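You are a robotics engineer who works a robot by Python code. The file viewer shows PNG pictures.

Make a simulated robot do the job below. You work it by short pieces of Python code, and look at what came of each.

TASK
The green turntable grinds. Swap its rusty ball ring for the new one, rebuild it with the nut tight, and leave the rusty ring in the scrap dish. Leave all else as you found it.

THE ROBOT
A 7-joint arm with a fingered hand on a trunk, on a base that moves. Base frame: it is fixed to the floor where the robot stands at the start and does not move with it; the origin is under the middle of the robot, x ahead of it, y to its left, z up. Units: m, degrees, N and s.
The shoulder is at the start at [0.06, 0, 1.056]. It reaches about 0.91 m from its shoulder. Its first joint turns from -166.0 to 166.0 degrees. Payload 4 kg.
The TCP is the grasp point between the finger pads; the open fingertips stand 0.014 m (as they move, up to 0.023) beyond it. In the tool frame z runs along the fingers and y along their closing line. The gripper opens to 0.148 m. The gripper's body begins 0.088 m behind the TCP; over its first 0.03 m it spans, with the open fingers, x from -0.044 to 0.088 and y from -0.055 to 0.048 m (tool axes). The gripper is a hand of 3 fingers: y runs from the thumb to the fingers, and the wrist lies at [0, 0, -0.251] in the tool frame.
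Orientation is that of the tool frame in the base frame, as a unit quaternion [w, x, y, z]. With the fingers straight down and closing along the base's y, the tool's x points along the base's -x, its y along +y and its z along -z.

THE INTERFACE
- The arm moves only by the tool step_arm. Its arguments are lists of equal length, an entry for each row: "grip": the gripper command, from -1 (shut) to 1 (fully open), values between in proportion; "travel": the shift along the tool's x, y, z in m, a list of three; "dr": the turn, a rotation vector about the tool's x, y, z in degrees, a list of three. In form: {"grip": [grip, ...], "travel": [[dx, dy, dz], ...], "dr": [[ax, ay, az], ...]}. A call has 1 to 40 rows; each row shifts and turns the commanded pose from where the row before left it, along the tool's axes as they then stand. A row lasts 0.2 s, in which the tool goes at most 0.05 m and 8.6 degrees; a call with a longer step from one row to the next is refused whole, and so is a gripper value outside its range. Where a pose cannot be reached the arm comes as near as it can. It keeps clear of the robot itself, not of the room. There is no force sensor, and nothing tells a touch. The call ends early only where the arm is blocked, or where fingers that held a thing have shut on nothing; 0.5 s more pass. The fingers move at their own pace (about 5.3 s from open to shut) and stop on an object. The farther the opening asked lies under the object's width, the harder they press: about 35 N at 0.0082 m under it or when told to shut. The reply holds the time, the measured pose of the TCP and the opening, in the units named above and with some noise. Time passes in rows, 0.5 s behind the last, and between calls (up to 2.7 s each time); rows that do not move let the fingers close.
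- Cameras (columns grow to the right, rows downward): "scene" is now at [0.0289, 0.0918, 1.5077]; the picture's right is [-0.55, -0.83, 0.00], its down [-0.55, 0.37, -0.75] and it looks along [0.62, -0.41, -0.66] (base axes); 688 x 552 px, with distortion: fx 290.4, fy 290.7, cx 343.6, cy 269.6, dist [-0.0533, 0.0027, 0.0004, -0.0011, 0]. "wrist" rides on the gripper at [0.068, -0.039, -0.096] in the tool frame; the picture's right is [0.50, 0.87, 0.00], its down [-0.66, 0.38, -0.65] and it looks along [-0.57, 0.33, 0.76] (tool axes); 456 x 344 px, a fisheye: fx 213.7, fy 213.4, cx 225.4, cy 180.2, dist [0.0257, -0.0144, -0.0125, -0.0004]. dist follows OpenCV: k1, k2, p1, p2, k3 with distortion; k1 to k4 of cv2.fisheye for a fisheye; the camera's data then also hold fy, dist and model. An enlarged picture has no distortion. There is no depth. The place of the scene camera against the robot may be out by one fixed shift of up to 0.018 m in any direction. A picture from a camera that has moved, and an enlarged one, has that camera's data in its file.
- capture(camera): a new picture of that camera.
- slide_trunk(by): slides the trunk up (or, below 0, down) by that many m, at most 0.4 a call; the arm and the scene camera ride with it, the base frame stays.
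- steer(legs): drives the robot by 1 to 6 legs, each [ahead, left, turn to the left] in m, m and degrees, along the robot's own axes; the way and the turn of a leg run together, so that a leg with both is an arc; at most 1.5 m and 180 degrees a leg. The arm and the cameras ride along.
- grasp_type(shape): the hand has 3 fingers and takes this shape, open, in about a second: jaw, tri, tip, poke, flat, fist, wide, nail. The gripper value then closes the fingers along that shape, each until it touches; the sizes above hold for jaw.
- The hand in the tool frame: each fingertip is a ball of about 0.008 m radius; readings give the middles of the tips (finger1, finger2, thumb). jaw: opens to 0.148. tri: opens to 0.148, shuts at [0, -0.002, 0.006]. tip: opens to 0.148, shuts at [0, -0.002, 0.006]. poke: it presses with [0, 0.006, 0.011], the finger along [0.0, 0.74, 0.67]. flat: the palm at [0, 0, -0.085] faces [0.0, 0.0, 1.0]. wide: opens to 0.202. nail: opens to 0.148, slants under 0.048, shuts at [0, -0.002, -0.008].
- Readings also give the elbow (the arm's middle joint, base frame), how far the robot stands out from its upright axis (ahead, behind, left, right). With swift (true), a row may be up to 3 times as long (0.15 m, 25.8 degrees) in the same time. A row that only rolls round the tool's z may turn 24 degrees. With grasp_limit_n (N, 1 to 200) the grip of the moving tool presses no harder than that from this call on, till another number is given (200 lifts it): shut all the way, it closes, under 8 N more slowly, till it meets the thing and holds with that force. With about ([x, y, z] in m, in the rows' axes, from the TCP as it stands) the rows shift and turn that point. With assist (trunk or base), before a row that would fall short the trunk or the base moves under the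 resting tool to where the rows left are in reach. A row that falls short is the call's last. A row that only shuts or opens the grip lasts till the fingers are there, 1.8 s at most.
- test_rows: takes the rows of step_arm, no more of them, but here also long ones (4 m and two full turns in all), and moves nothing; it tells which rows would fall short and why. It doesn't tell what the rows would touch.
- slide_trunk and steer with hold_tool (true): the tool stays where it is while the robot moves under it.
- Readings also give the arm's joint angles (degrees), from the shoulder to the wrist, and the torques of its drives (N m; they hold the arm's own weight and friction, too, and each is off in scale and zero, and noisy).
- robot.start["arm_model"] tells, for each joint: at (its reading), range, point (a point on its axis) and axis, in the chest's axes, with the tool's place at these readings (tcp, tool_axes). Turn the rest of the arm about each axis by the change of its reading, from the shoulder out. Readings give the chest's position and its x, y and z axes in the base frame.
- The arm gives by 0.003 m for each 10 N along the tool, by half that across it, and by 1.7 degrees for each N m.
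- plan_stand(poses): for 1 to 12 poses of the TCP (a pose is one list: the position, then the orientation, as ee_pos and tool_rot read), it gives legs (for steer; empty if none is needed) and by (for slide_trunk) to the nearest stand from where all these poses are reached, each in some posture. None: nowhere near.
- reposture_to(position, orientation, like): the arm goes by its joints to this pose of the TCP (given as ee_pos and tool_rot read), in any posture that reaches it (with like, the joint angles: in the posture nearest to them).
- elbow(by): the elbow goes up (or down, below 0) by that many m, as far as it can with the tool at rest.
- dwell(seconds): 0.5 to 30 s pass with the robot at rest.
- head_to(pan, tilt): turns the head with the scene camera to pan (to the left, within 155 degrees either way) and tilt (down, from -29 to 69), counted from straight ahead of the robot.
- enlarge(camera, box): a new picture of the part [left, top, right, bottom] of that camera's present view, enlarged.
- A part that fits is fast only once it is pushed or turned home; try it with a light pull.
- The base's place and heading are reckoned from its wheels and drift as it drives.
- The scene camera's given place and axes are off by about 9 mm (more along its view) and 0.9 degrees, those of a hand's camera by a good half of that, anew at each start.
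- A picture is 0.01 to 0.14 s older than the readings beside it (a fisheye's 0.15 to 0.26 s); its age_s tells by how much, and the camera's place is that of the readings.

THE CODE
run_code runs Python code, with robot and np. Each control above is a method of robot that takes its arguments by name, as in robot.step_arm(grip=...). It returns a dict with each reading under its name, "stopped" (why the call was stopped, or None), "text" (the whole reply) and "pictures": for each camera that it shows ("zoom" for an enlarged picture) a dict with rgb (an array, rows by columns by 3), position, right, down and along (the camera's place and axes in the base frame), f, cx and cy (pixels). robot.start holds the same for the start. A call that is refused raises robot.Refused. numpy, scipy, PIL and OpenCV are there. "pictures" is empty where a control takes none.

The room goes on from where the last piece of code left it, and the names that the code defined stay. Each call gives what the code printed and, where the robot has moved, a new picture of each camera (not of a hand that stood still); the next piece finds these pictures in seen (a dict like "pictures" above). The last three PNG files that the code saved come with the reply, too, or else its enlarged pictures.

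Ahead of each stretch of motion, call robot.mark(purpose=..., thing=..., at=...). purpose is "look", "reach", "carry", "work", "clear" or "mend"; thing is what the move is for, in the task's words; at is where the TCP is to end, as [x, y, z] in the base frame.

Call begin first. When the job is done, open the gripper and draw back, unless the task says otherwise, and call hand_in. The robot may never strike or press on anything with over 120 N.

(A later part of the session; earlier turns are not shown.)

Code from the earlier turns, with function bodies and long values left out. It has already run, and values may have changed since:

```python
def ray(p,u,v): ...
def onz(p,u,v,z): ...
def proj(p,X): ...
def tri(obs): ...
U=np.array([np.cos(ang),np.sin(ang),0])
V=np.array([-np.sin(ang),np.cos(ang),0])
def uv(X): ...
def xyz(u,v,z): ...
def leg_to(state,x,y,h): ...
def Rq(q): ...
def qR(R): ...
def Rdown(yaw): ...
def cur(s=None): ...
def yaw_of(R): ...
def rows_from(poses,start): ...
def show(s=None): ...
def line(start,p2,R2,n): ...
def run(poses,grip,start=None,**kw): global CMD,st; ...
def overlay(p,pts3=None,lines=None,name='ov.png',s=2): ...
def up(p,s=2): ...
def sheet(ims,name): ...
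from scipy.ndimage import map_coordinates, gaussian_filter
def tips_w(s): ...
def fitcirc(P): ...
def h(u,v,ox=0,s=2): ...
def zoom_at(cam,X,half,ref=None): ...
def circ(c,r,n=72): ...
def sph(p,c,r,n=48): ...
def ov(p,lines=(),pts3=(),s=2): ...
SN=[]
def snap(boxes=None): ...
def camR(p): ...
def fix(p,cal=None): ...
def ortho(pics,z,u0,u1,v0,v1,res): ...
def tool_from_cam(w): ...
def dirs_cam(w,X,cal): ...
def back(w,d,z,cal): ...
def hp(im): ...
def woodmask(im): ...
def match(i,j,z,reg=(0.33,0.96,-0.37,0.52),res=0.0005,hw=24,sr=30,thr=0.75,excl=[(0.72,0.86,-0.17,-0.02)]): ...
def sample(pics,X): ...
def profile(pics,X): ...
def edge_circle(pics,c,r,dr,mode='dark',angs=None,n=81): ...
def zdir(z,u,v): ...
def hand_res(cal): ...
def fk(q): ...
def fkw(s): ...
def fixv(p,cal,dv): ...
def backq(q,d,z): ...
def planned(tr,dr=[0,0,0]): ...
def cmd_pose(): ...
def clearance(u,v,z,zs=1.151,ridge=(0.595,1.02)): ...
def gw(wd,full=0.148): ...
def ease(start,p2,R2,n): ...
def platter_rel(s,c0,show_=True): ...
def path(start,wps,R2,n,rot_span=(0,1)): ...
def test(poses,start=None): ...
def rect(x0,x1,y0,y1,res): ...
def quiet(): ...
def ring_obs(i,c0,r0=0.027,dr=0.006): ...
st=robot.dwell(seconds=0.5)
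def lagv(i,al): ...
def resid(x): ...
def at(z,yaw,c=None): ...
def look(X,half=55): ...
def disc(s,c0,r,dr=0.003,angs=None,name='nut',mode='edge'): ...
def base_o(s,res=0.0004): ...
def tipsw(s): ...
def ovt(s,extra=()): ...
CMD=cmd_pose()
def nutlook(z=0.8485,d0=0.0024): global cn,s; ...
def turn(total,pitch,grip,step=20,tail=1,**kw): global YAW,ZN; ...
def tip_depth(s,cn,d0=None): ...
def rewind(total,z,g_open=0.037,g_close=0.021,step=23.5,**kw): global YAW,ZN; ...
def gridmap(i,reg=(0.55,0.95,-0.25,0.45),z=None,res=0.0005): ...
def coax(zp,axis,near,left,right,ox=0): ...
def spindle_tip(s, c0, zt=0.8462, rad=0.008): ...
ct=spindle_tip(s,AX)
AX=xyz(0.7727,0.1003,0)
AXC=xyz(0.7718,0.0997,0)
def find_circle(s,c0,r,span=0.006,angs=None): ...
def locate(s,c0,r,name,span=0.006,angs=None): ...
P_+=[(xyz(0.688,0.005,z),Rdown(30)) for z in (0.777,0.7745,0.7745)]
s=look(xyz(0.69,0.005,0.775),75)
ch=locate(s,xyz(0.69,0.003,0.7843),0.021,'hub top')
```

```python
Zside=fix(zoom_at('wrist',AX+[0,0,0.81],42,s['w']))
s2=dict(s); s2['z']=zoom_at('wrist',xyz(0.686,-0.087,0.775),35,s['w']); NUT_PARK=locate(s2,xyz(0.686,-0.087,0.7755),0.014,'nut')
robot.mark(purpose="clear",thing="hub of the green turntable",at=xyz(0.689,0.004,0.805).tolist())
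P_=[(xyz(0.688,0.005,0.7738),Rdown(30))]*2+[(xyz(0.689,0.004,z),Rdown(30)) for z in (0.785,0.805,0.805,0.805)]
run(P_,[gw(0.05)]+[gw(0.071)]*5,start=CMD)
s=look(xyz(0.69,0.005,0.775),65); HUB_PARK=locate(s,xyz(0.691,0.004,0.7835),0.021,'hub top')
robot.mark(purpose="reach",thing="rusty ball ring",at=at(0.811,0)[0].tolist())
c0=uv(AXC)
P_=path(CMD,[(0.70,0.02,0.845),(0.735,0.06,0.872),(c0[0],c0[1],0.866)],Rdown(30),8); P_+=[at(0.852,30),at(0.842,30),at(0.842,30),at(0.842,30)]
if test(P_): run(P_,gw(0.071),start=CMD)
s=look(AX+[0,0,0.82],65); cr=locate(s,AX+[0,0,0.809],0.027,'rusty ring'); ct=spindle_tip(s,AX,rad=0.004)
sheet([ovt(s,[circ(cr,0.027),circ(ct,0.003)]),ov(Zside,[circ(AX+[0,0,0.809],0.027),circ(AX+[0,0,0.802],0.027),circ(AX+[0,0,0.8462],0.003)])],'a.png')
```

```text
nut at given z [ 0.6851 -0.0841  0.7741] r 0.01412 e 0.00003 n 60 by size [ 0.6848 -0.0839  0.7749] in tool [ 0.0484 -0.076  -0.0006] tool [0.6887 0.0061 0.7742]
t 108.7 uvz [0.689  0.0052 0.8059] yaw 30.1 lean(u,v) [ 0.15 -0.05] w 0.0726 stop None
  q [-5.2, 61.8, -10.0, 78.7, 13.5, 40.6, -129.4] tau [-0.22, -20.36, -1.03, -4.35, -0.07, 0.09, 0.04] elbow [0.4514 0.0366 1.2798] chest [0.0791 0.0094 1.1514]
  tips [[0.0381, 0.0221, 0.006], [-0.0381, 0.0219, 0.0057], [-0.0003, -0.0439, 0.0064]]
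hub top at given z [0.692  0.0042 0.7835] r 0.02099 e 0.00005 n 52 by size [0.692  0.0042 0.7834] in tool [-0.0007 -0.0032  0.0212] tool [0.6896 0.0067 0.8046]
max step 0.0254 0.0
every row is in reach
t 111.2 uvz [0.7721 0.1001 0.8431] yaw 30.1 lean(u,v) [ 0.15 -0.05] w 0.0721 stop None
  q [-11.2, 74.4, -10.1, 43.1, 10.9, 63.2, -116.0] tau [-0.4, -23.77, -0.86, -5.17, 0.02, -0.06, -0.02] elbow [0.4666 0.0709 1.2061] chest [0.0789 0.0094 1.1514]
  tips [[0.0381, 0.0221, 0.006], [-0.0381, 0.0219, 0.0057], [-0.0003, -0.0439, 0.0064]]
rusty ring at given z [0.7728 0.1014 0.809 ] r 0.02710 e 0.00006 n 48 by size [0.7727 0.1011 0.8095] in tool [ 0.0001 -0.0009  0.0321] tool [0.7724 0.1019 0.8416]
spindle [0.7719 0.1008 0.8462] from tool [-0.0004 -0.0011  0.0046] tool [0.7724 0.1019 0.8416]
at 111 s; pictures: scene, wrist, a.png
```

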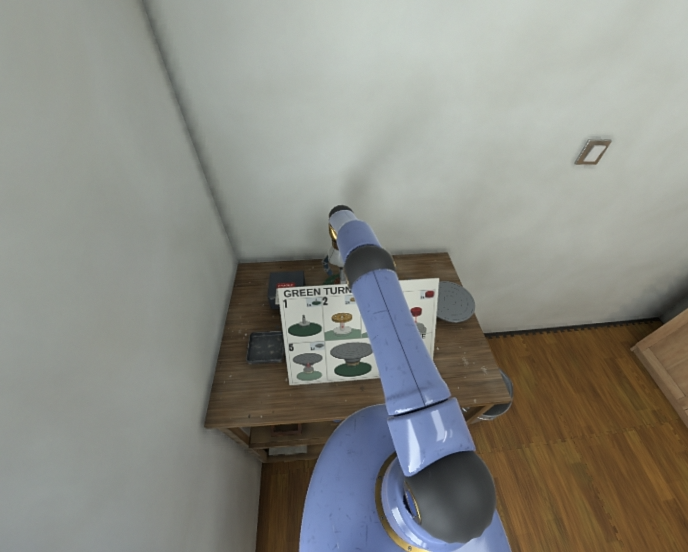

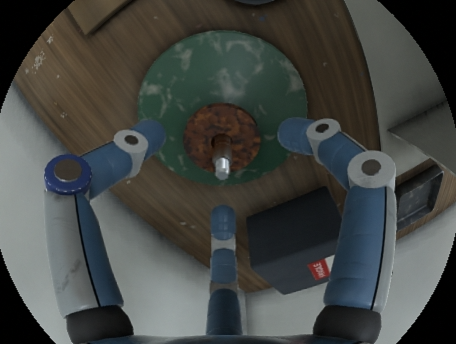

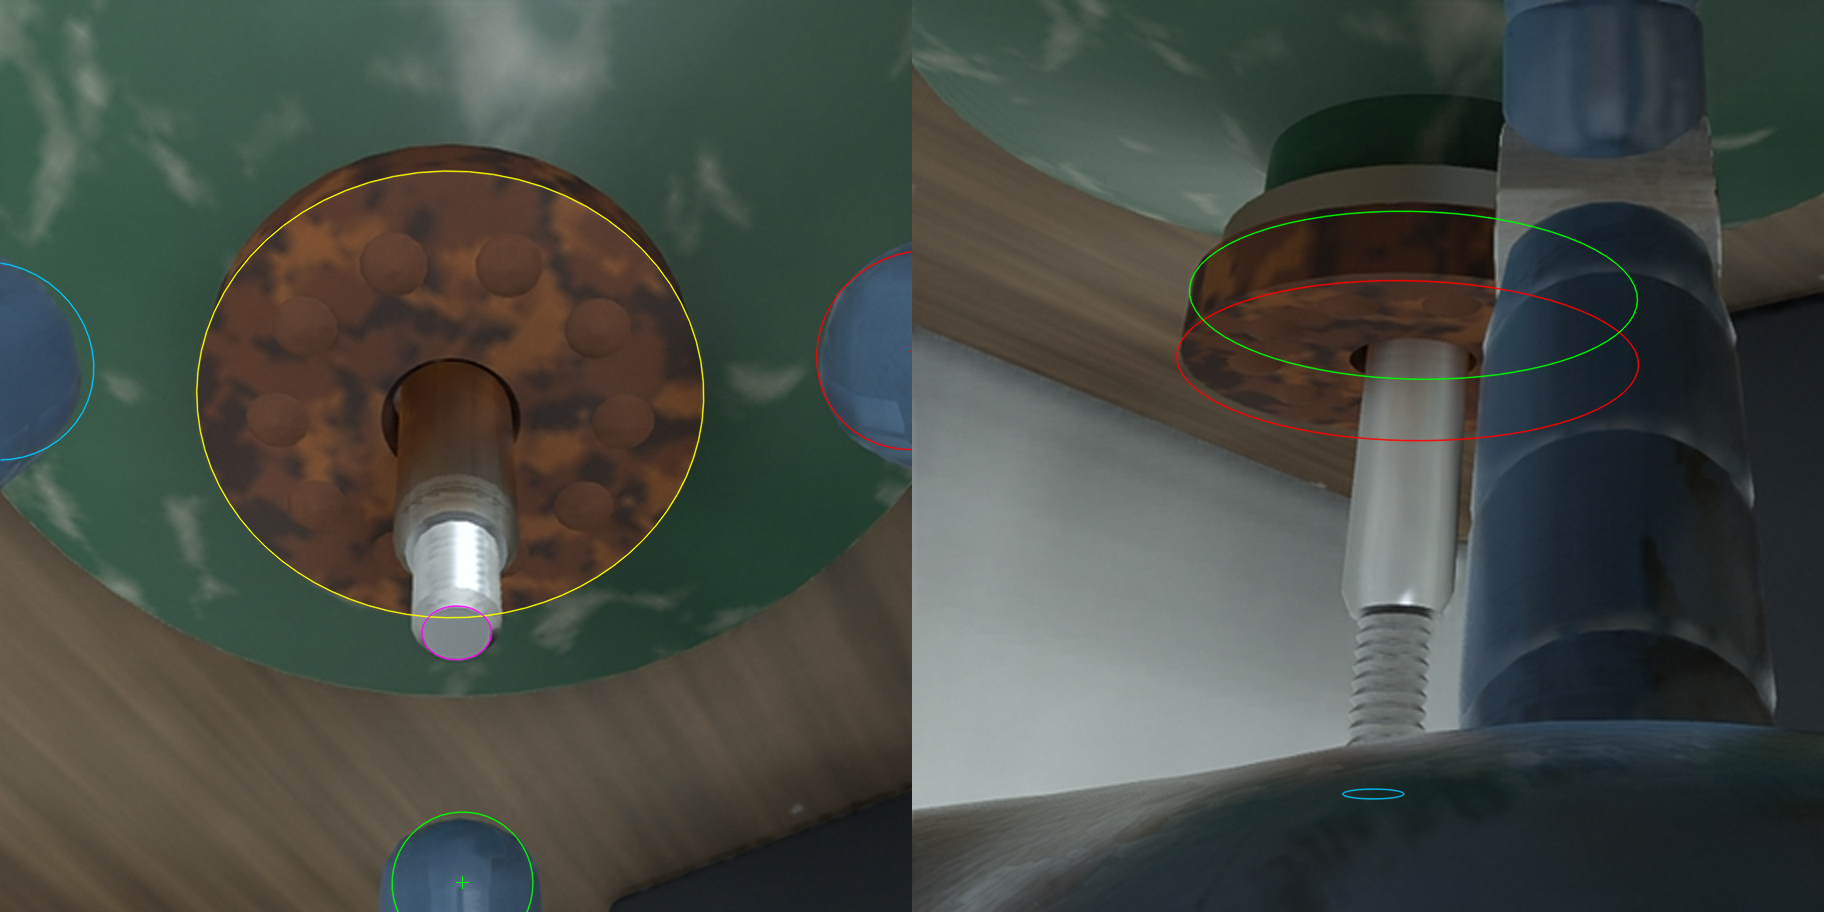

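```python
AXC=xyz(0.7721,0.0993,0)
P_=[at(z_,30) for z_ in (0.835,0.823,0.814,0.8113)]; P_+=[P_[-1]]*2
run(P_,[gw(0.071)]*3+[gw(0.066),gw(0.047),gw(0.047)],start=CMD,grasp_limit_n=9)
s=look(AX+[0,0,0.815],75); cr=locate(s,AX+[0,0,0.809],0.027,'rusty ring'); im1=ovt(s,[circ(cr,0.027)])
assert 0.0485<st['grip_width']<0.056
robot.mark(purpose="carry",thing="rusty ball ring",at=xyz(0.558,0.355,0.78).tolist())
run([at(z_,30) for z_ in (0.813,0.818,0.826,0.836,0.848,0.860,0.868,0.868)],gw(0.047),start=CMD)
s=look(AX+[0,0,0.85],75); cr=locate(s,AX+[0,0,0.866],0.027,'rusty ring')
sheet([im1,ovt(s,[circ(cr,0.027)])],'a.png')
Zd2=zoom_at('scene',xyz(0.56,0.355,0.77),40); sheet([up(Zd2,1.5)],'b.png')
```

```text
t 113.7 uvz [0.7715 0.1003 0.8107] yaw 30.1 lean(u,v) [ 0.15 -0.05] w 0.051 stop None
  q [-10.9, 78.3, -9.7, 40.6, 10.7, 61.7, -115.8] tau [0.05, -24.15, -0.81, -5.58, -0.05, 0.06, 0.0] elbow [0.4695 0.07   1.1833] chest [0.079  0.0094 1.1514]
  tips [[0.0271, 0.0162, 0.005], [-0.0282, 0.0151, 0.0045], [0.0005, -0.0326, 0.005]]
rusty ring at given z [0.773  0.0999 0.809 ] r 0.02718 e 0.00008 n 51 by size [0.7728 0.0994 0.8096] in tool [ 0.0005 -0.0011  0.0008] tool [0.7726 0.1007 0.8104]
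t 116.0 uvz [0.7709 0.0993 0.8688] yaw 30.1 lean(u,v) [ 0.15 -0.05] w 0.0509 stop None
  q [-11.9, 71.6, -11.8, 44.3, 12.3, 65.0, -116.7] tau [0.56, -23.48, -0.35, -5.59, -0.19, 0.09, 0.04] elbow [0.4646 0.0728 1.225 ] chest [0.0791 0.0093 1.1518]
  tips [[0.0273, 0.016, 0.0051], [-0.0271, 0.0161, 0.0055], [0.0005, -0.0326, 0.005]]
rusty ring at given z [0.7715 0.0985 0.8675] r 0.02701 e 0.00006 n 46 by size [0.7715 0.0985 0.8675] in tool [ 0.0005 -0.0012  0.0009] tool [0.7713 0.0997 0.8684]
at 116 s; pictures: scene, wrist, a.png, b.png
```

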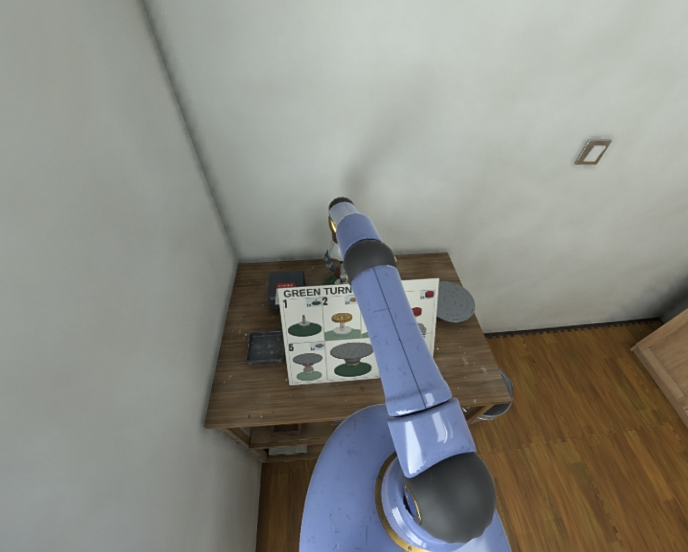

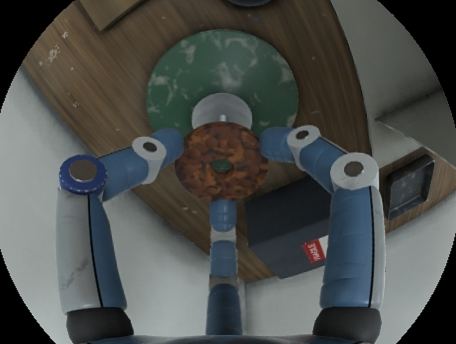

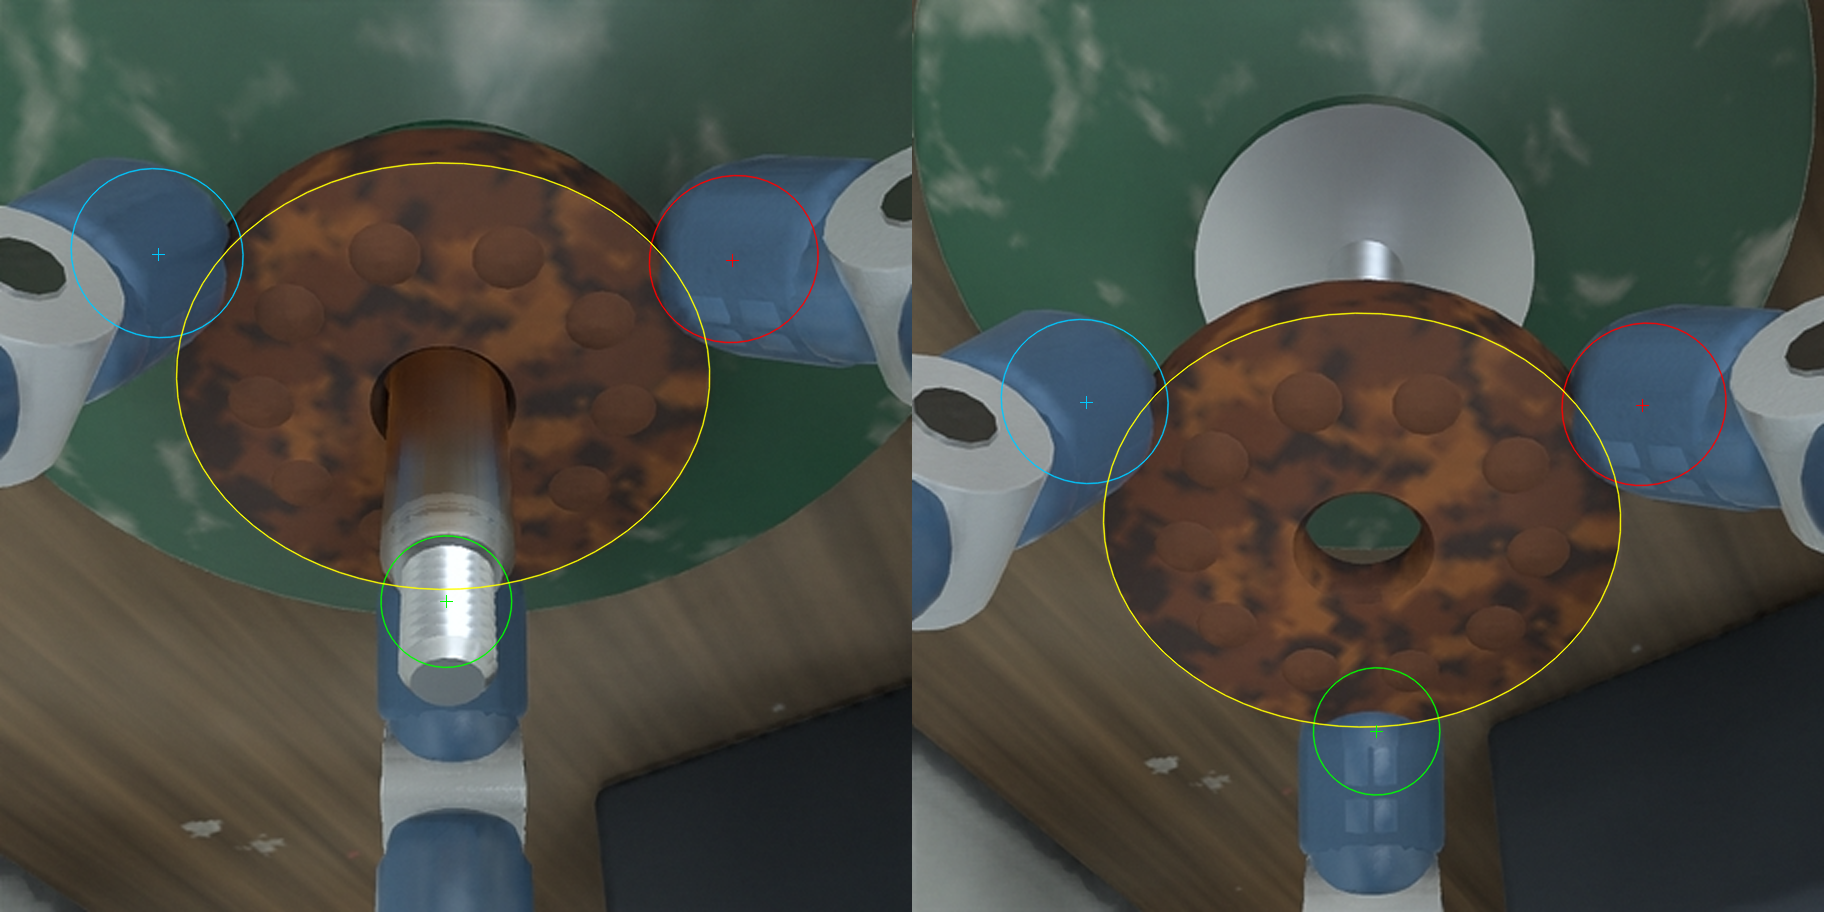

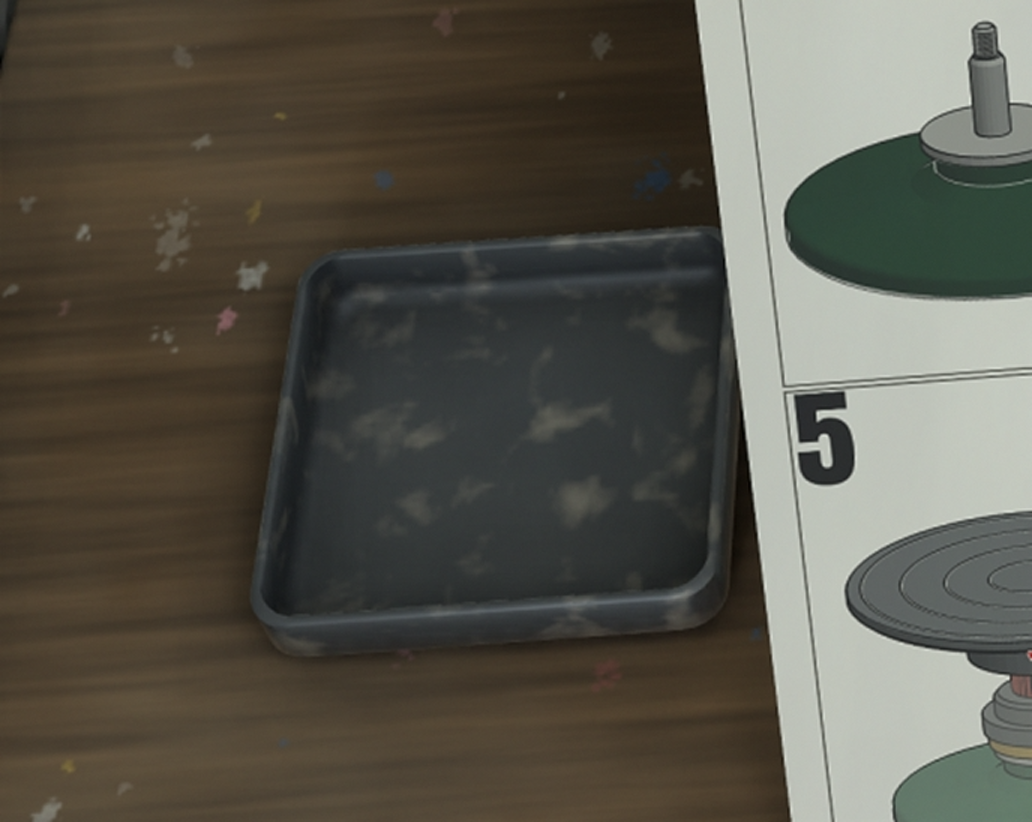

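```python
for q in [(520,238),(470,613),(277,440),(725,420)]: print(uv(onz(Zd2,*h(*q,0,1.5),0.78)))
print(uv(onz(Zd2,*h(490,642,0,1.5),0.762)))
P_=path(CMD,[(0.752,0.20,0.882),(0.705,0.31,0.884),(0.635,0.375,0.878),(0.575,0.378,0.862),(0.555,0.36,0.825)],Rdown(-75),20,rot_span=(0,0.85)); P_+=[P_[-1]]*2
if test(P_): run(P_,gw(0.047),start=CMD)
s=look(xyz(0.555,0.36,0.79),80); cr=locate(s,xyz(0.555,0.36,0.824),0.027,'rusty ring')
sheet([gridmap(len(SN)-1,(0.46,0.66,0.25,0.46),0.78,0.00025),gridmap(len(SN)-2,(0.46,0.66,0.25,0.46),0.78,0.00025)],'a.png')
Zd3=zoom_at('scene',xyz(0.555,0.355,0.88),60); sheet([up(Zd3,1.5)],'b.png')
```

```text
[0.6029 0.3584 0.78  ]
[0.5042 0.3603 0.78  ]
[0.552  0.4114 0.78  ]
[0.5488 0.3041 0.78  ]
[0.5051 0.3594 0.762 ]
max step 0.0273 7.8
every row is in reach
t 120.4 uvz [0.5547 0.3596 0.826 ] yaw -75.0 lean(u,v) [-0.1   0.05] w 0.0506 stop None
  q [-55.7, 61.3, -25.5, 81.6, 32.7, 44.6, 3.8] tau [-0.54, -21.18, -2.9, -4.19, 0.01, 0.12, 0.01] elbow [0.3265 0.2644 1.2851] chest [0.079  0.0095 1.152 ]
  tips [[0.0273, 0.0159, 0.006], [-0.0267, 0.0154, 0.0058], [0.0005, -0.0326, 0.005]]
rusty ring at given z [0.5535 0.3605 0.824 ] r 0.02678 e 0.00008 n 40 by size [0.5539 0.3601 0.8232] in tool [ 0.     -0.0013  0.0016] tool [0.5552 0.3604 0.8248]
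at 120 s; pictures: scene, wrist, a.png, b.png
```

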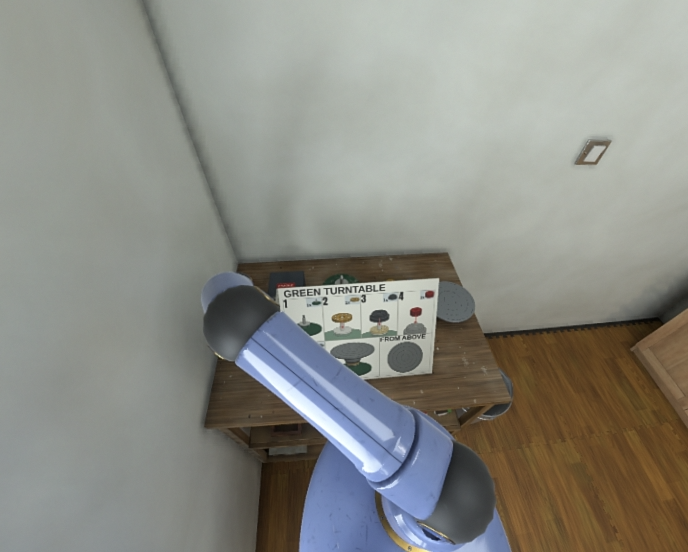

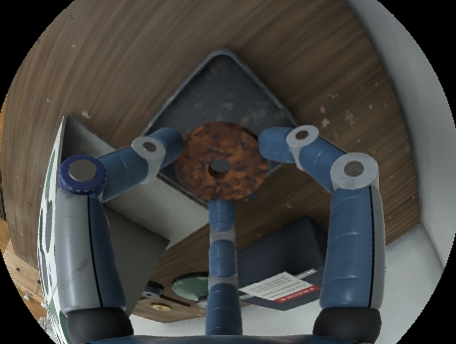

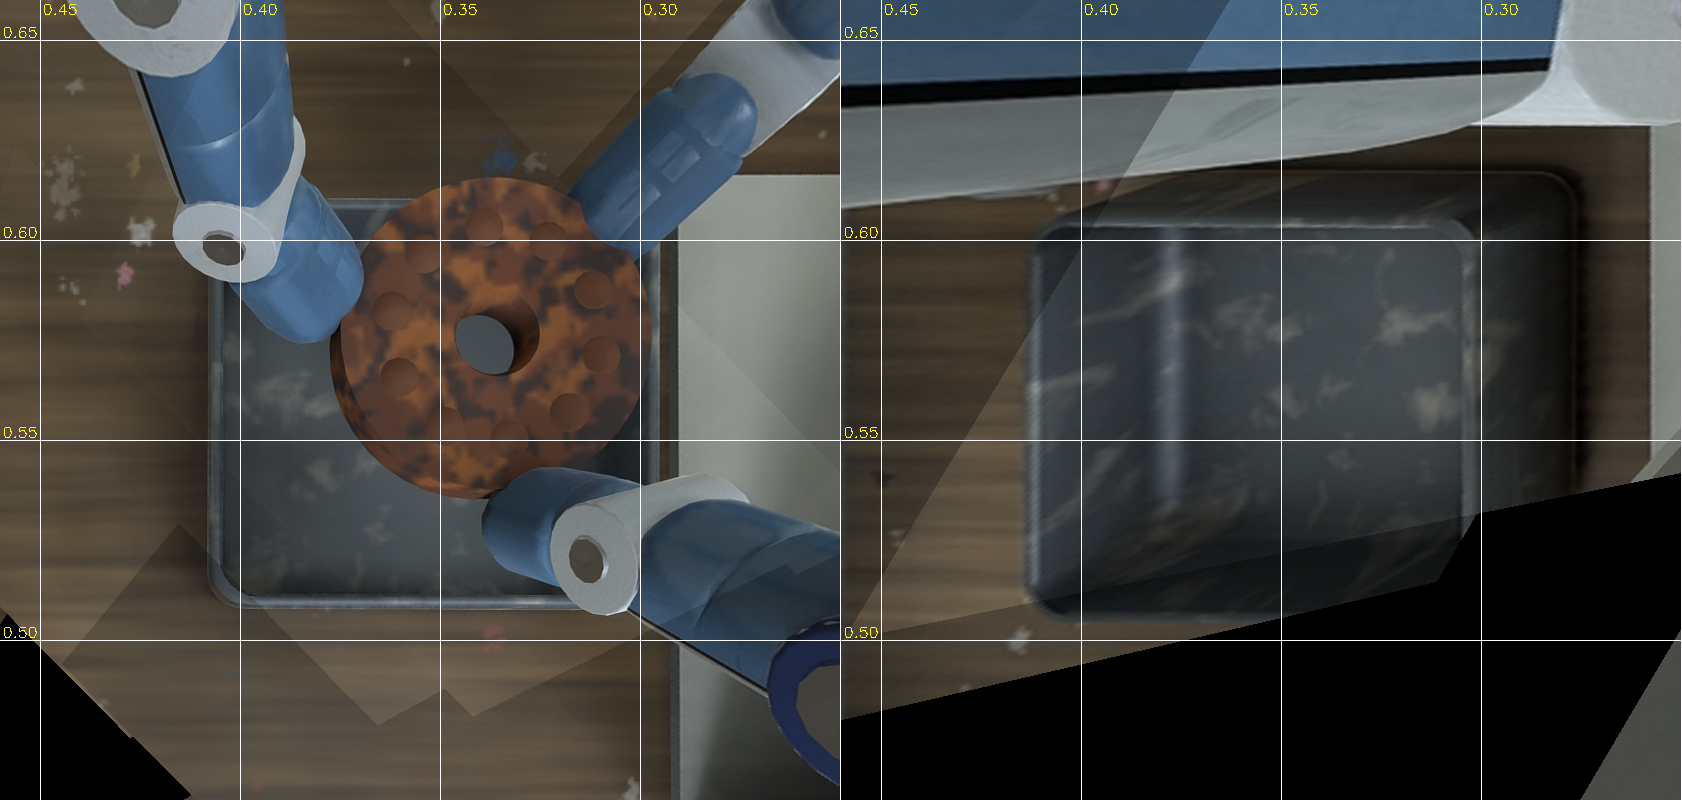

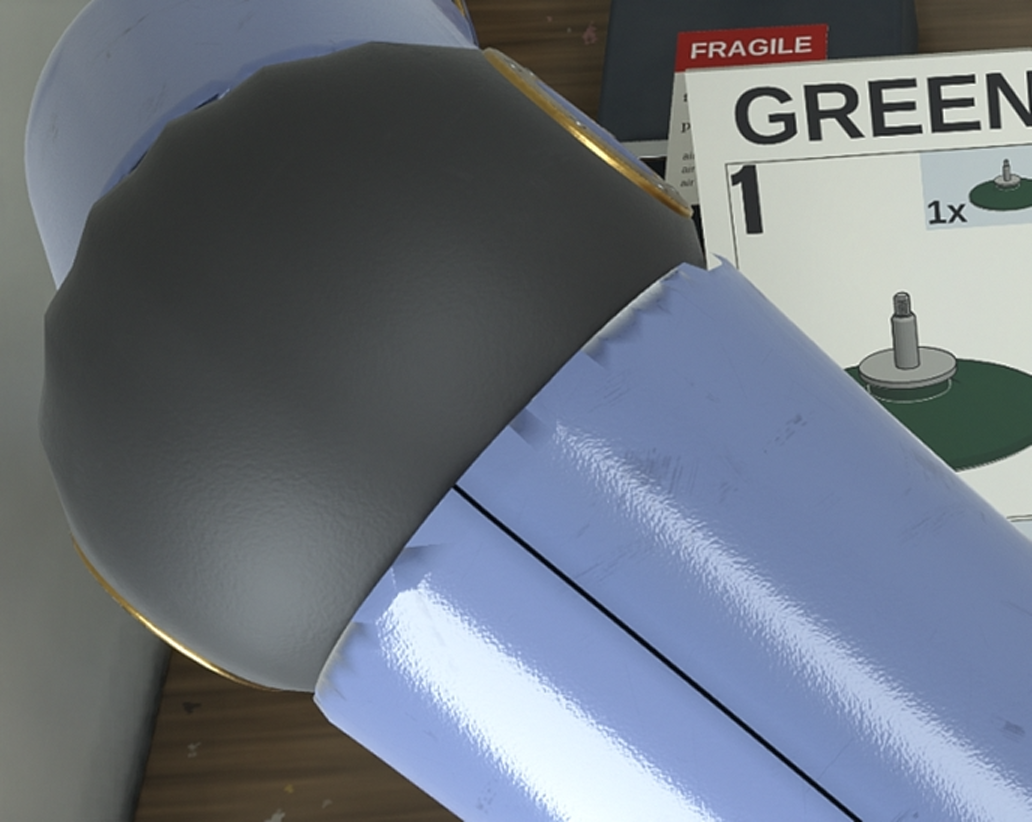

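```python
def finger_pts(s,pix):
    w=fix(s['w']); p,R=tool_from_cam(s['w']); out=[]
    for (u_,v_),a0,sg in pix:
        o,d=ray(w,u_,v_); o=R.inv().apply(o-p); d=R.inv().apply(d); a0=np.radians(a0); e=np.array([np.cos(a0),np.sin(a0),0]); n=sg*np.array([-np.sin(a0),np.cos(a0),0])
        X=o+d*(0.0098-o@n)/(d@n); out.append((round(float(X@e),4),round(float(X[2]),4)))
    return out
print(finger_pts(s,[((303,133),30,-1),((355,169),30,-1),((149,146),-90,1),((82,171),-90,1)]))
```

```text
[(0.0481, -0.0128), (0.0575, -0.0457), (0.0426, -0.0184), (0.0602, -0.0467)]
at 120 s; pictures: none, as the robot has not moved
```

```python
DC=xyz(0.5685,0.3522,0)
P_=ease(CMD,DC+[0,0,0.802],Rdown(-90),4)+[at(z_,-90,DC) for z_ in (0.793,0.784,0.7795,0.7785,0.7785)]
if test(P_): run(P_,gw(0.047),start=CMD)
s=look(DC+[0,0,0.78],95); cr=locate(s,DC+[0,0,0.777],0.027,'rusty ring')
sheet([ovt(s)],'a.png')
```

```text
max step 0.0098 5.3
every row is in reach
t 122.3 uvz [0.568  0.3533 0.7786] yaw -89.8 lean(u,v) [-0.06 -0.1 ] w 0.0506 stop None
  q [-55.1, 68.9, -27.9, 76.7, 38.7, 44.0, 14.7] tau [-0.44, -21.15, -2.51, -3.24, 0.14, 0.09, -0.06] elbow [0.3376 0.2687 1.2429] chest [0.079  0.0095 1.1521]
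  tips [[0.0271, 0.0144, 0.0049], [-0.0267, 0.0154, 0.0058], [0.0005, -0.0326, 0.005]]
rusty ring at given z [0.5683 0.3547 0.7755] r 0.02719 e 0.00008 n 44 by size [0.5681 0.3552 0.7762] in tool [ 0.0002 -0.0014  0.0014] tool [0.5694 0.355  0.7776]
at 122 s; pictures: scene, wrist, a.png
```

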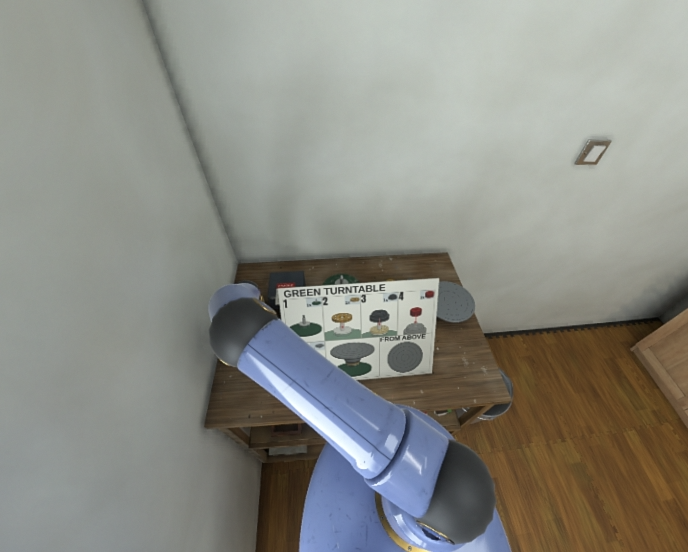

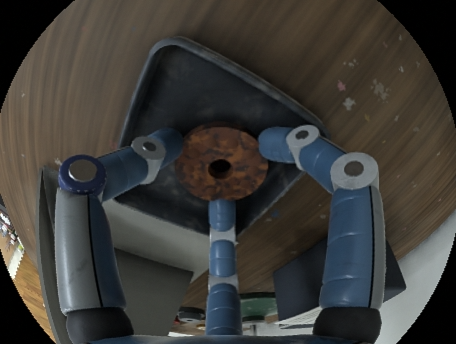

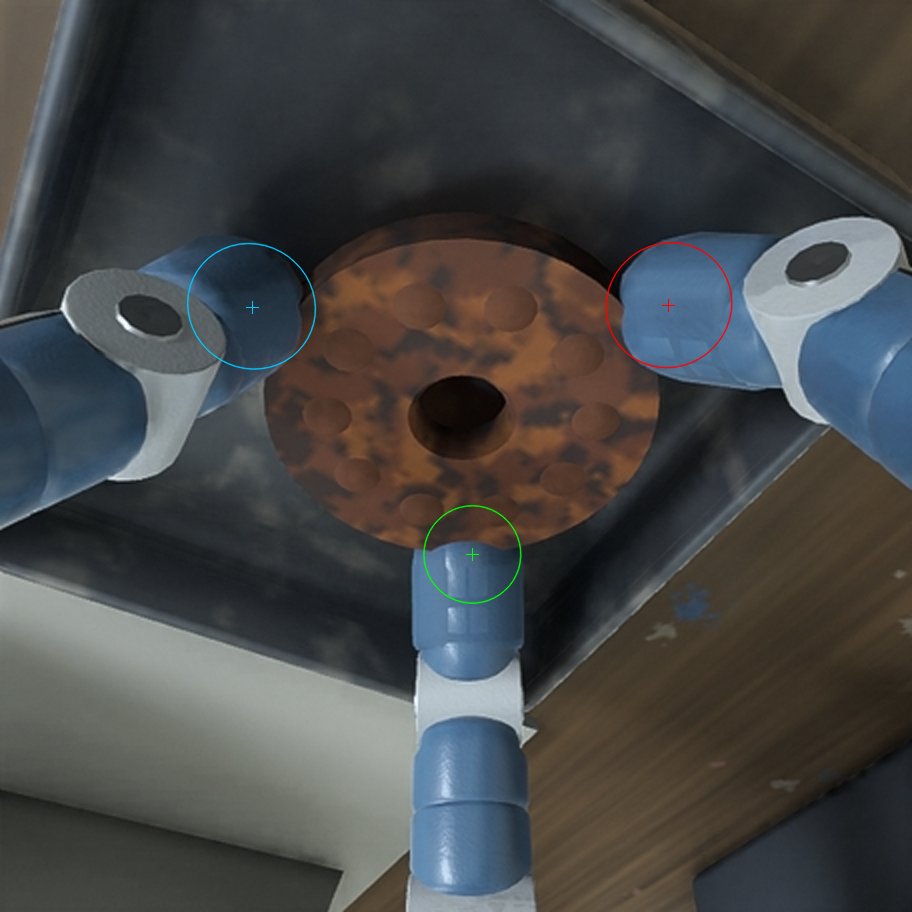

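```python
robot.mark(purpose="clear",thing="rusty ball ring",at=(DC+[0,0,0.82]).tolist())
run([CMD]+[at(z_,-90,DC) for z_ in (0.786,0.803,0.82)],gw(0.0585),start=CMD)
s=look(DC+[0,0,0.78],95); im1=up(s['z']); cr=locate(s,DC+[0,0,0.772],0.027,'rusty ring')
assert cr[2]<0.79
robot.mark(purpose="reach",thing="new ball ring",at=xyz(0.771,-0.082,0.782).tolist())
P_=path(CMD,[(0.582,0.375,0.862),(0.64,0.378,0.88),(0.708,0.31,0.886),(0.757,0.12,0.886),(0.769,-0.03,0.868),(0.770,-0.082,0.812)],Rdown(30),24,rot_span=(0.22,1.0)); P_+=[P_[-1]]*2
if test(P_): run(P_,list(np.linspace(gw(0.0585),gw(0.072),20))+[gw(0.072)]*6,start=CMD)
s=look(xyz(0.771,-0.082,0.78),75); cr=locate(s,xyz(0.771,-0.082,0.777),0.027,'new ring')
sheet([im1,ovt(s,[circ(cr,0.027),circ(cr-[0,0,0.008],0.027)])],'a.png')
def fore_clear(s_,ridge=(0.592,1.02)):
    p,R,pts=fkw(s_); w=uv(pts[5]); out=[]
    for k in (3,4):
        f=(uv(pts[k])-w)[[0,2]]; f/=np.linalg.norm(f); r=np.array(ridge)-w[[0,2]]; out.append(round(abs(f[0]*r[1]-f[1]*r[0]),3))
    return out
print(fore_clear(st))
```

```text
t 124.2 uvz [0.567  0.3535 0.818 ] yaw -89.8 lean(u,v) [-0.06 -0.1 ] w 0.0588 stop None
  q [-56.2, 63.8, -29.1, 79.5, 37.0, 46.3, 15.3] tau [0.37, -20.03, -3.22, -4.09, -0.03, 0.1, 0.04] elbow [0.3294 0.2644 1.2733] chest [0.079  0.0095 1.152 ]
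  tips [[0.0322, 0.0185, 0.0059], [-0.0322, 0.0197, 0.0061], [0.0003, -0.0366, 0.0065]]
rusty ring at given z [0.5679 0.3531 0.7762] r 0.02745 e 0.00007 n 52 by size [0.5673 0.3542 0.7785] in tool [ 0.0009 -0.0008  0.0416] tool [0.5681 0.3534 0.8201]
max step 0.0337 8.1
every row is in reach
t 129.5 uvz [ 0.7698 -0.0818  0.8123] yaw 29.6 lean(u,v) [-0.1   0.21] w 0.0712 stop None
  q [5.4, 77.5, -10.0, 42.3, 11.5, 60.9, -132.5] tau [-0.54, -23.81, -0.96, -4.88, 0.02, -0.09, 0.06] elbow [ 0.4727 -0.0263  1.1883] chest [0.0802 0.0108 1.1522]
  tips [[0.0371, 0.0216, 0.0061], [-0.0373, 0.0225, 0.0061], [-0.0005, -0.0431, 0.0055]]
new ring at given z [ 0.7708 -0.0819  0.7789] r 0.02721 e 0.00005 n 59 by size [ 0.7705 -0.0824  0.7799] in tool [-0.0007 -0.0017  0.0309] tool [ 0.769  -0.0813  0.8108]
[np.float64(0.11), np.float64(0.126)]
at 130 s; pictures: scene, wrist, a.png
```

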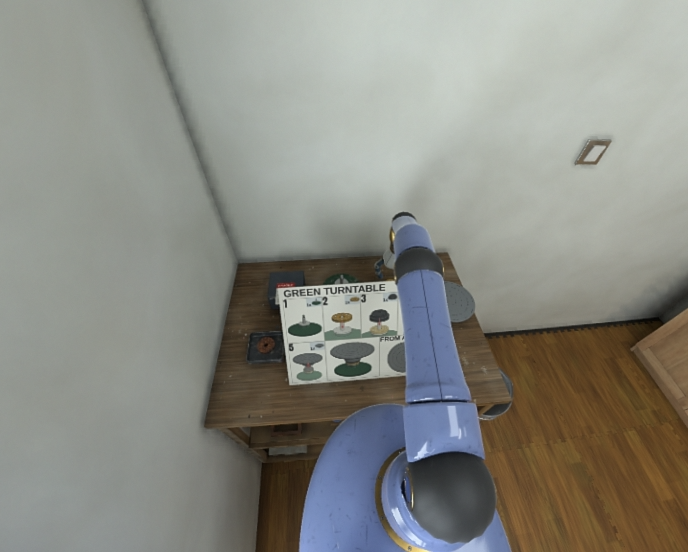

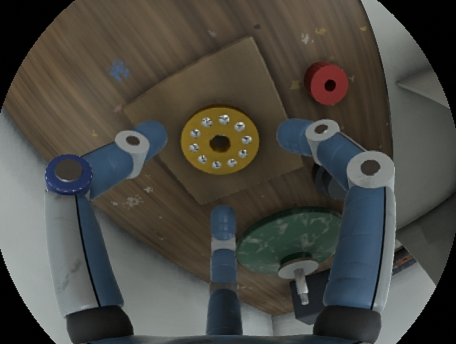

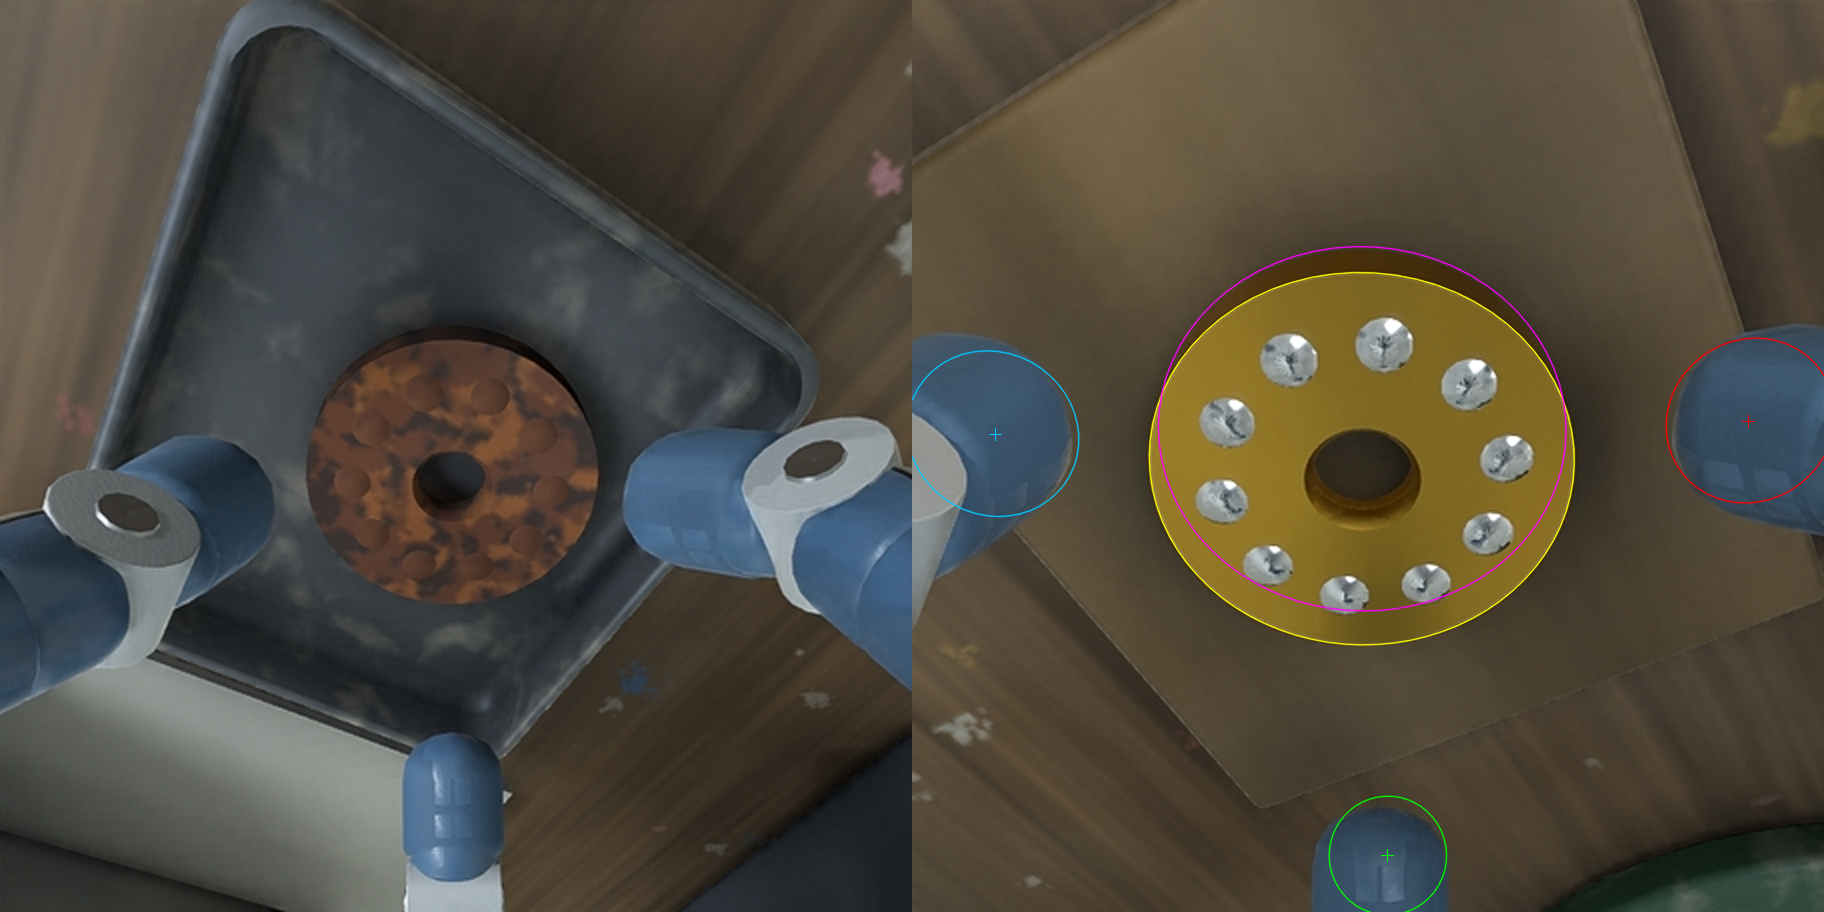

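```python
iN=len(SN)-1
ims=[gridmap(i,(0.70,0.84,-0.16,-0.01),0.771,0.00025) for i in (iN,9,14)]
sheet(ims,'a.png')
def crop(i,c,lines,sz=130):
    best=None
    for z in SN[i]['zs']:
        z=fix(z); q=proj(z,c)[0]
        if 60<q[0]<396 and 60<q[1]<396 and (best is None or z['f']>best['f']): best=z
    return ov(best,lines) if best else np.zeros((10,10,3),np.uint8)
sheet([crop(i,cr,[]) for i in (7,13)],'b.png')
```

```text
at 130 s; pictures: a.png, b.png
```

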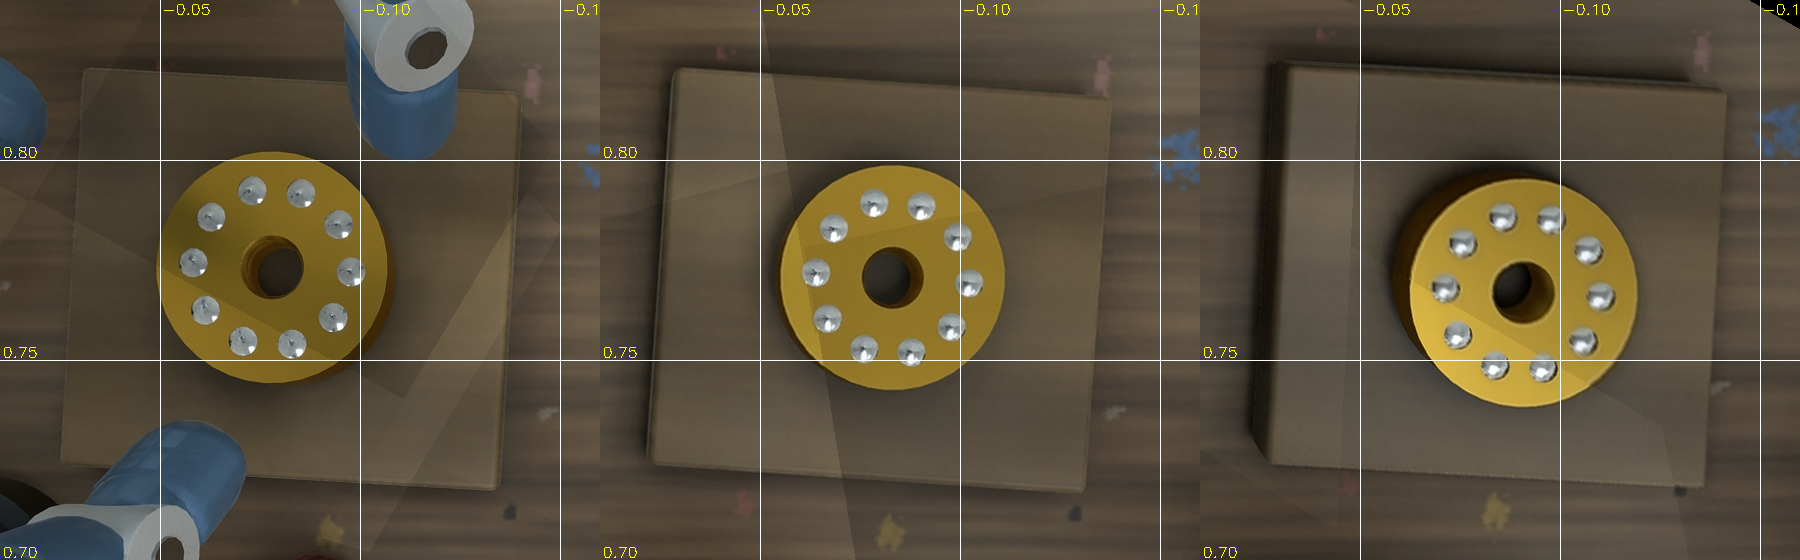

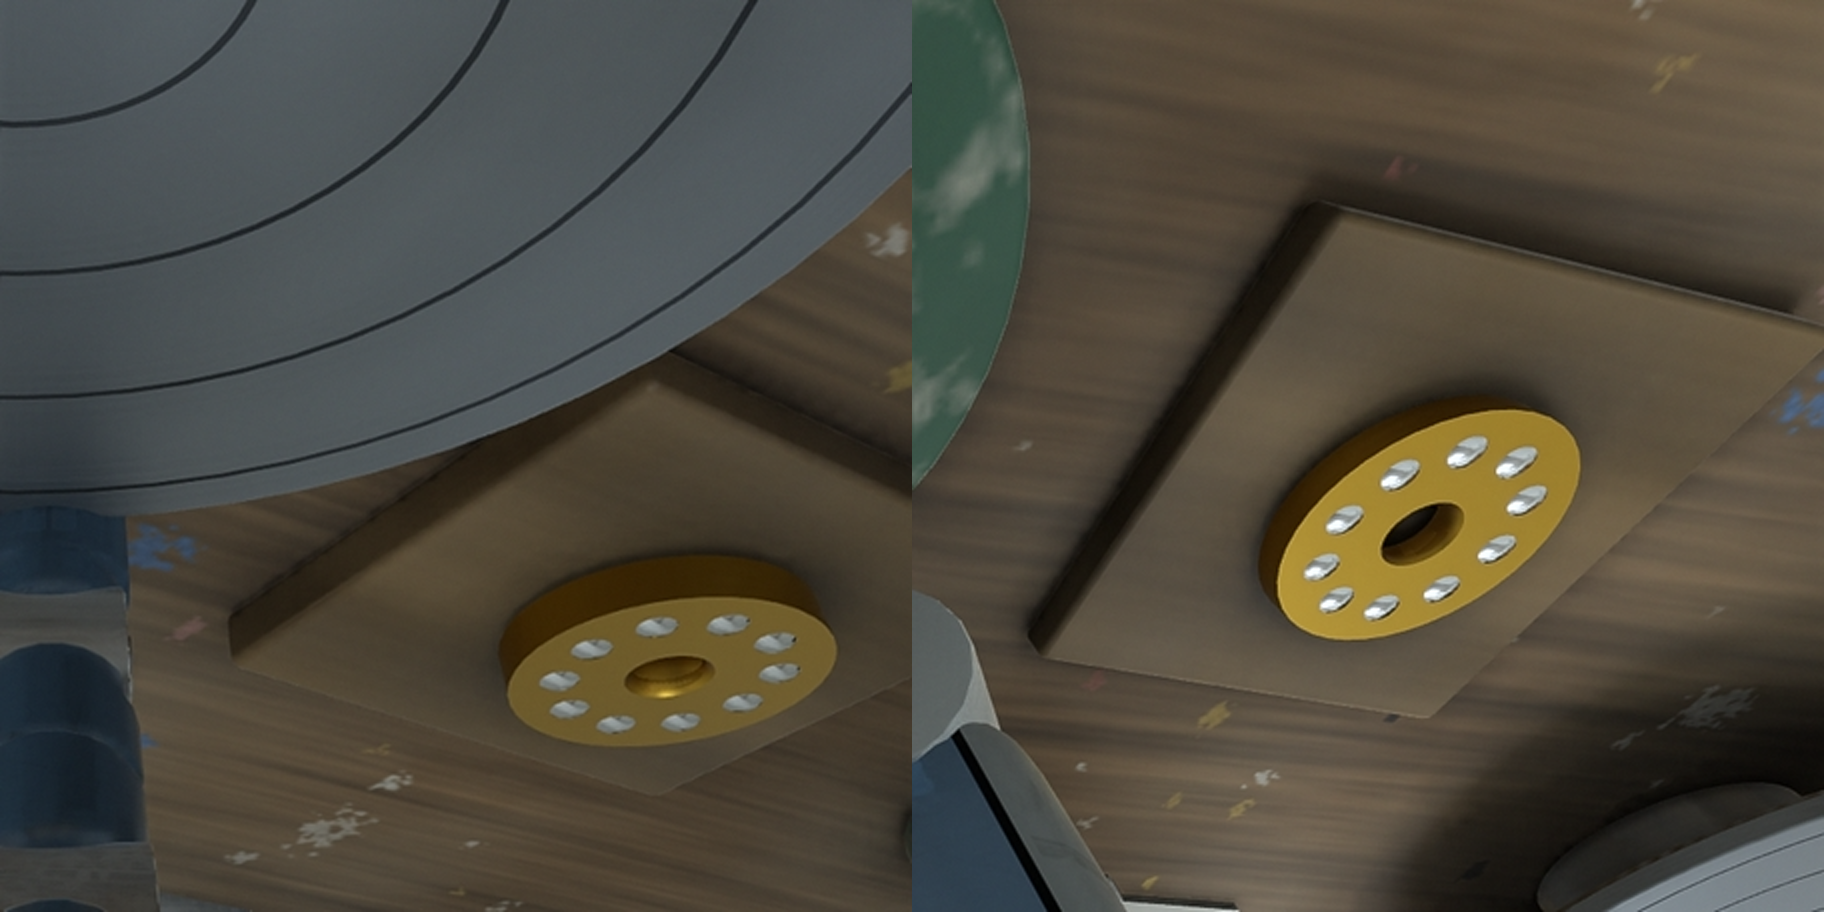

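```python
RC=xyz(0.771,-0.0826,0)
P_=[at(z_,30,RC) for z_ in (0.805,0.795,0.788,0.785,0.785,0.785)]
run(P_,[gw(0.071),gw(0.067),gw(0.063),gw(0.063),gw(0.063),gw(0.063)],start=CMD); print(fore_clear(st))
s=look(RC+[0,0,0.78],75); cr=locate(s,cr,0.027,'new ring')
sheet([ovt(s,[circ(cr,0.027),circ(cr-[0,0,0.008],0.027)])],'a.png')
```

```text
t 131.2 uvz [ 0.7707 -0.0833  0.7852] yaw 29.6 lean(u,v) [-0.1   0.21] w 0.0621 stop None
  q [5.9, 82.1, -9.7, 37.6, 11.3, 61.0, -131.9] tau [-0.42, -22.21, -0.63, -5.1, -0.01, 0.08, 0.0] elbow [ 0.4789 -0.0268  1.159 ] chest [0.0802 0.0108 1.1522]
  tips [[0.0341, 0.0185, 0.0059], [-0.0337, 0.0186, 0.0066], [0.0002, -0.0398, 0.0066]]
[np.float64(0.086), np.float64(0.103)]
new ring at given z [ 0.7707 -0.0822  0.7799] r 0.02733 e 0.00005 n 59 by size [ 0.7703 -0.083   0.7811] in tool [ 0.0015 -0.0006  0.005 ] tool [ 0.7713 -0.0817  0.7861]
at 131 s; pictures: scene, wrist, a.png
```

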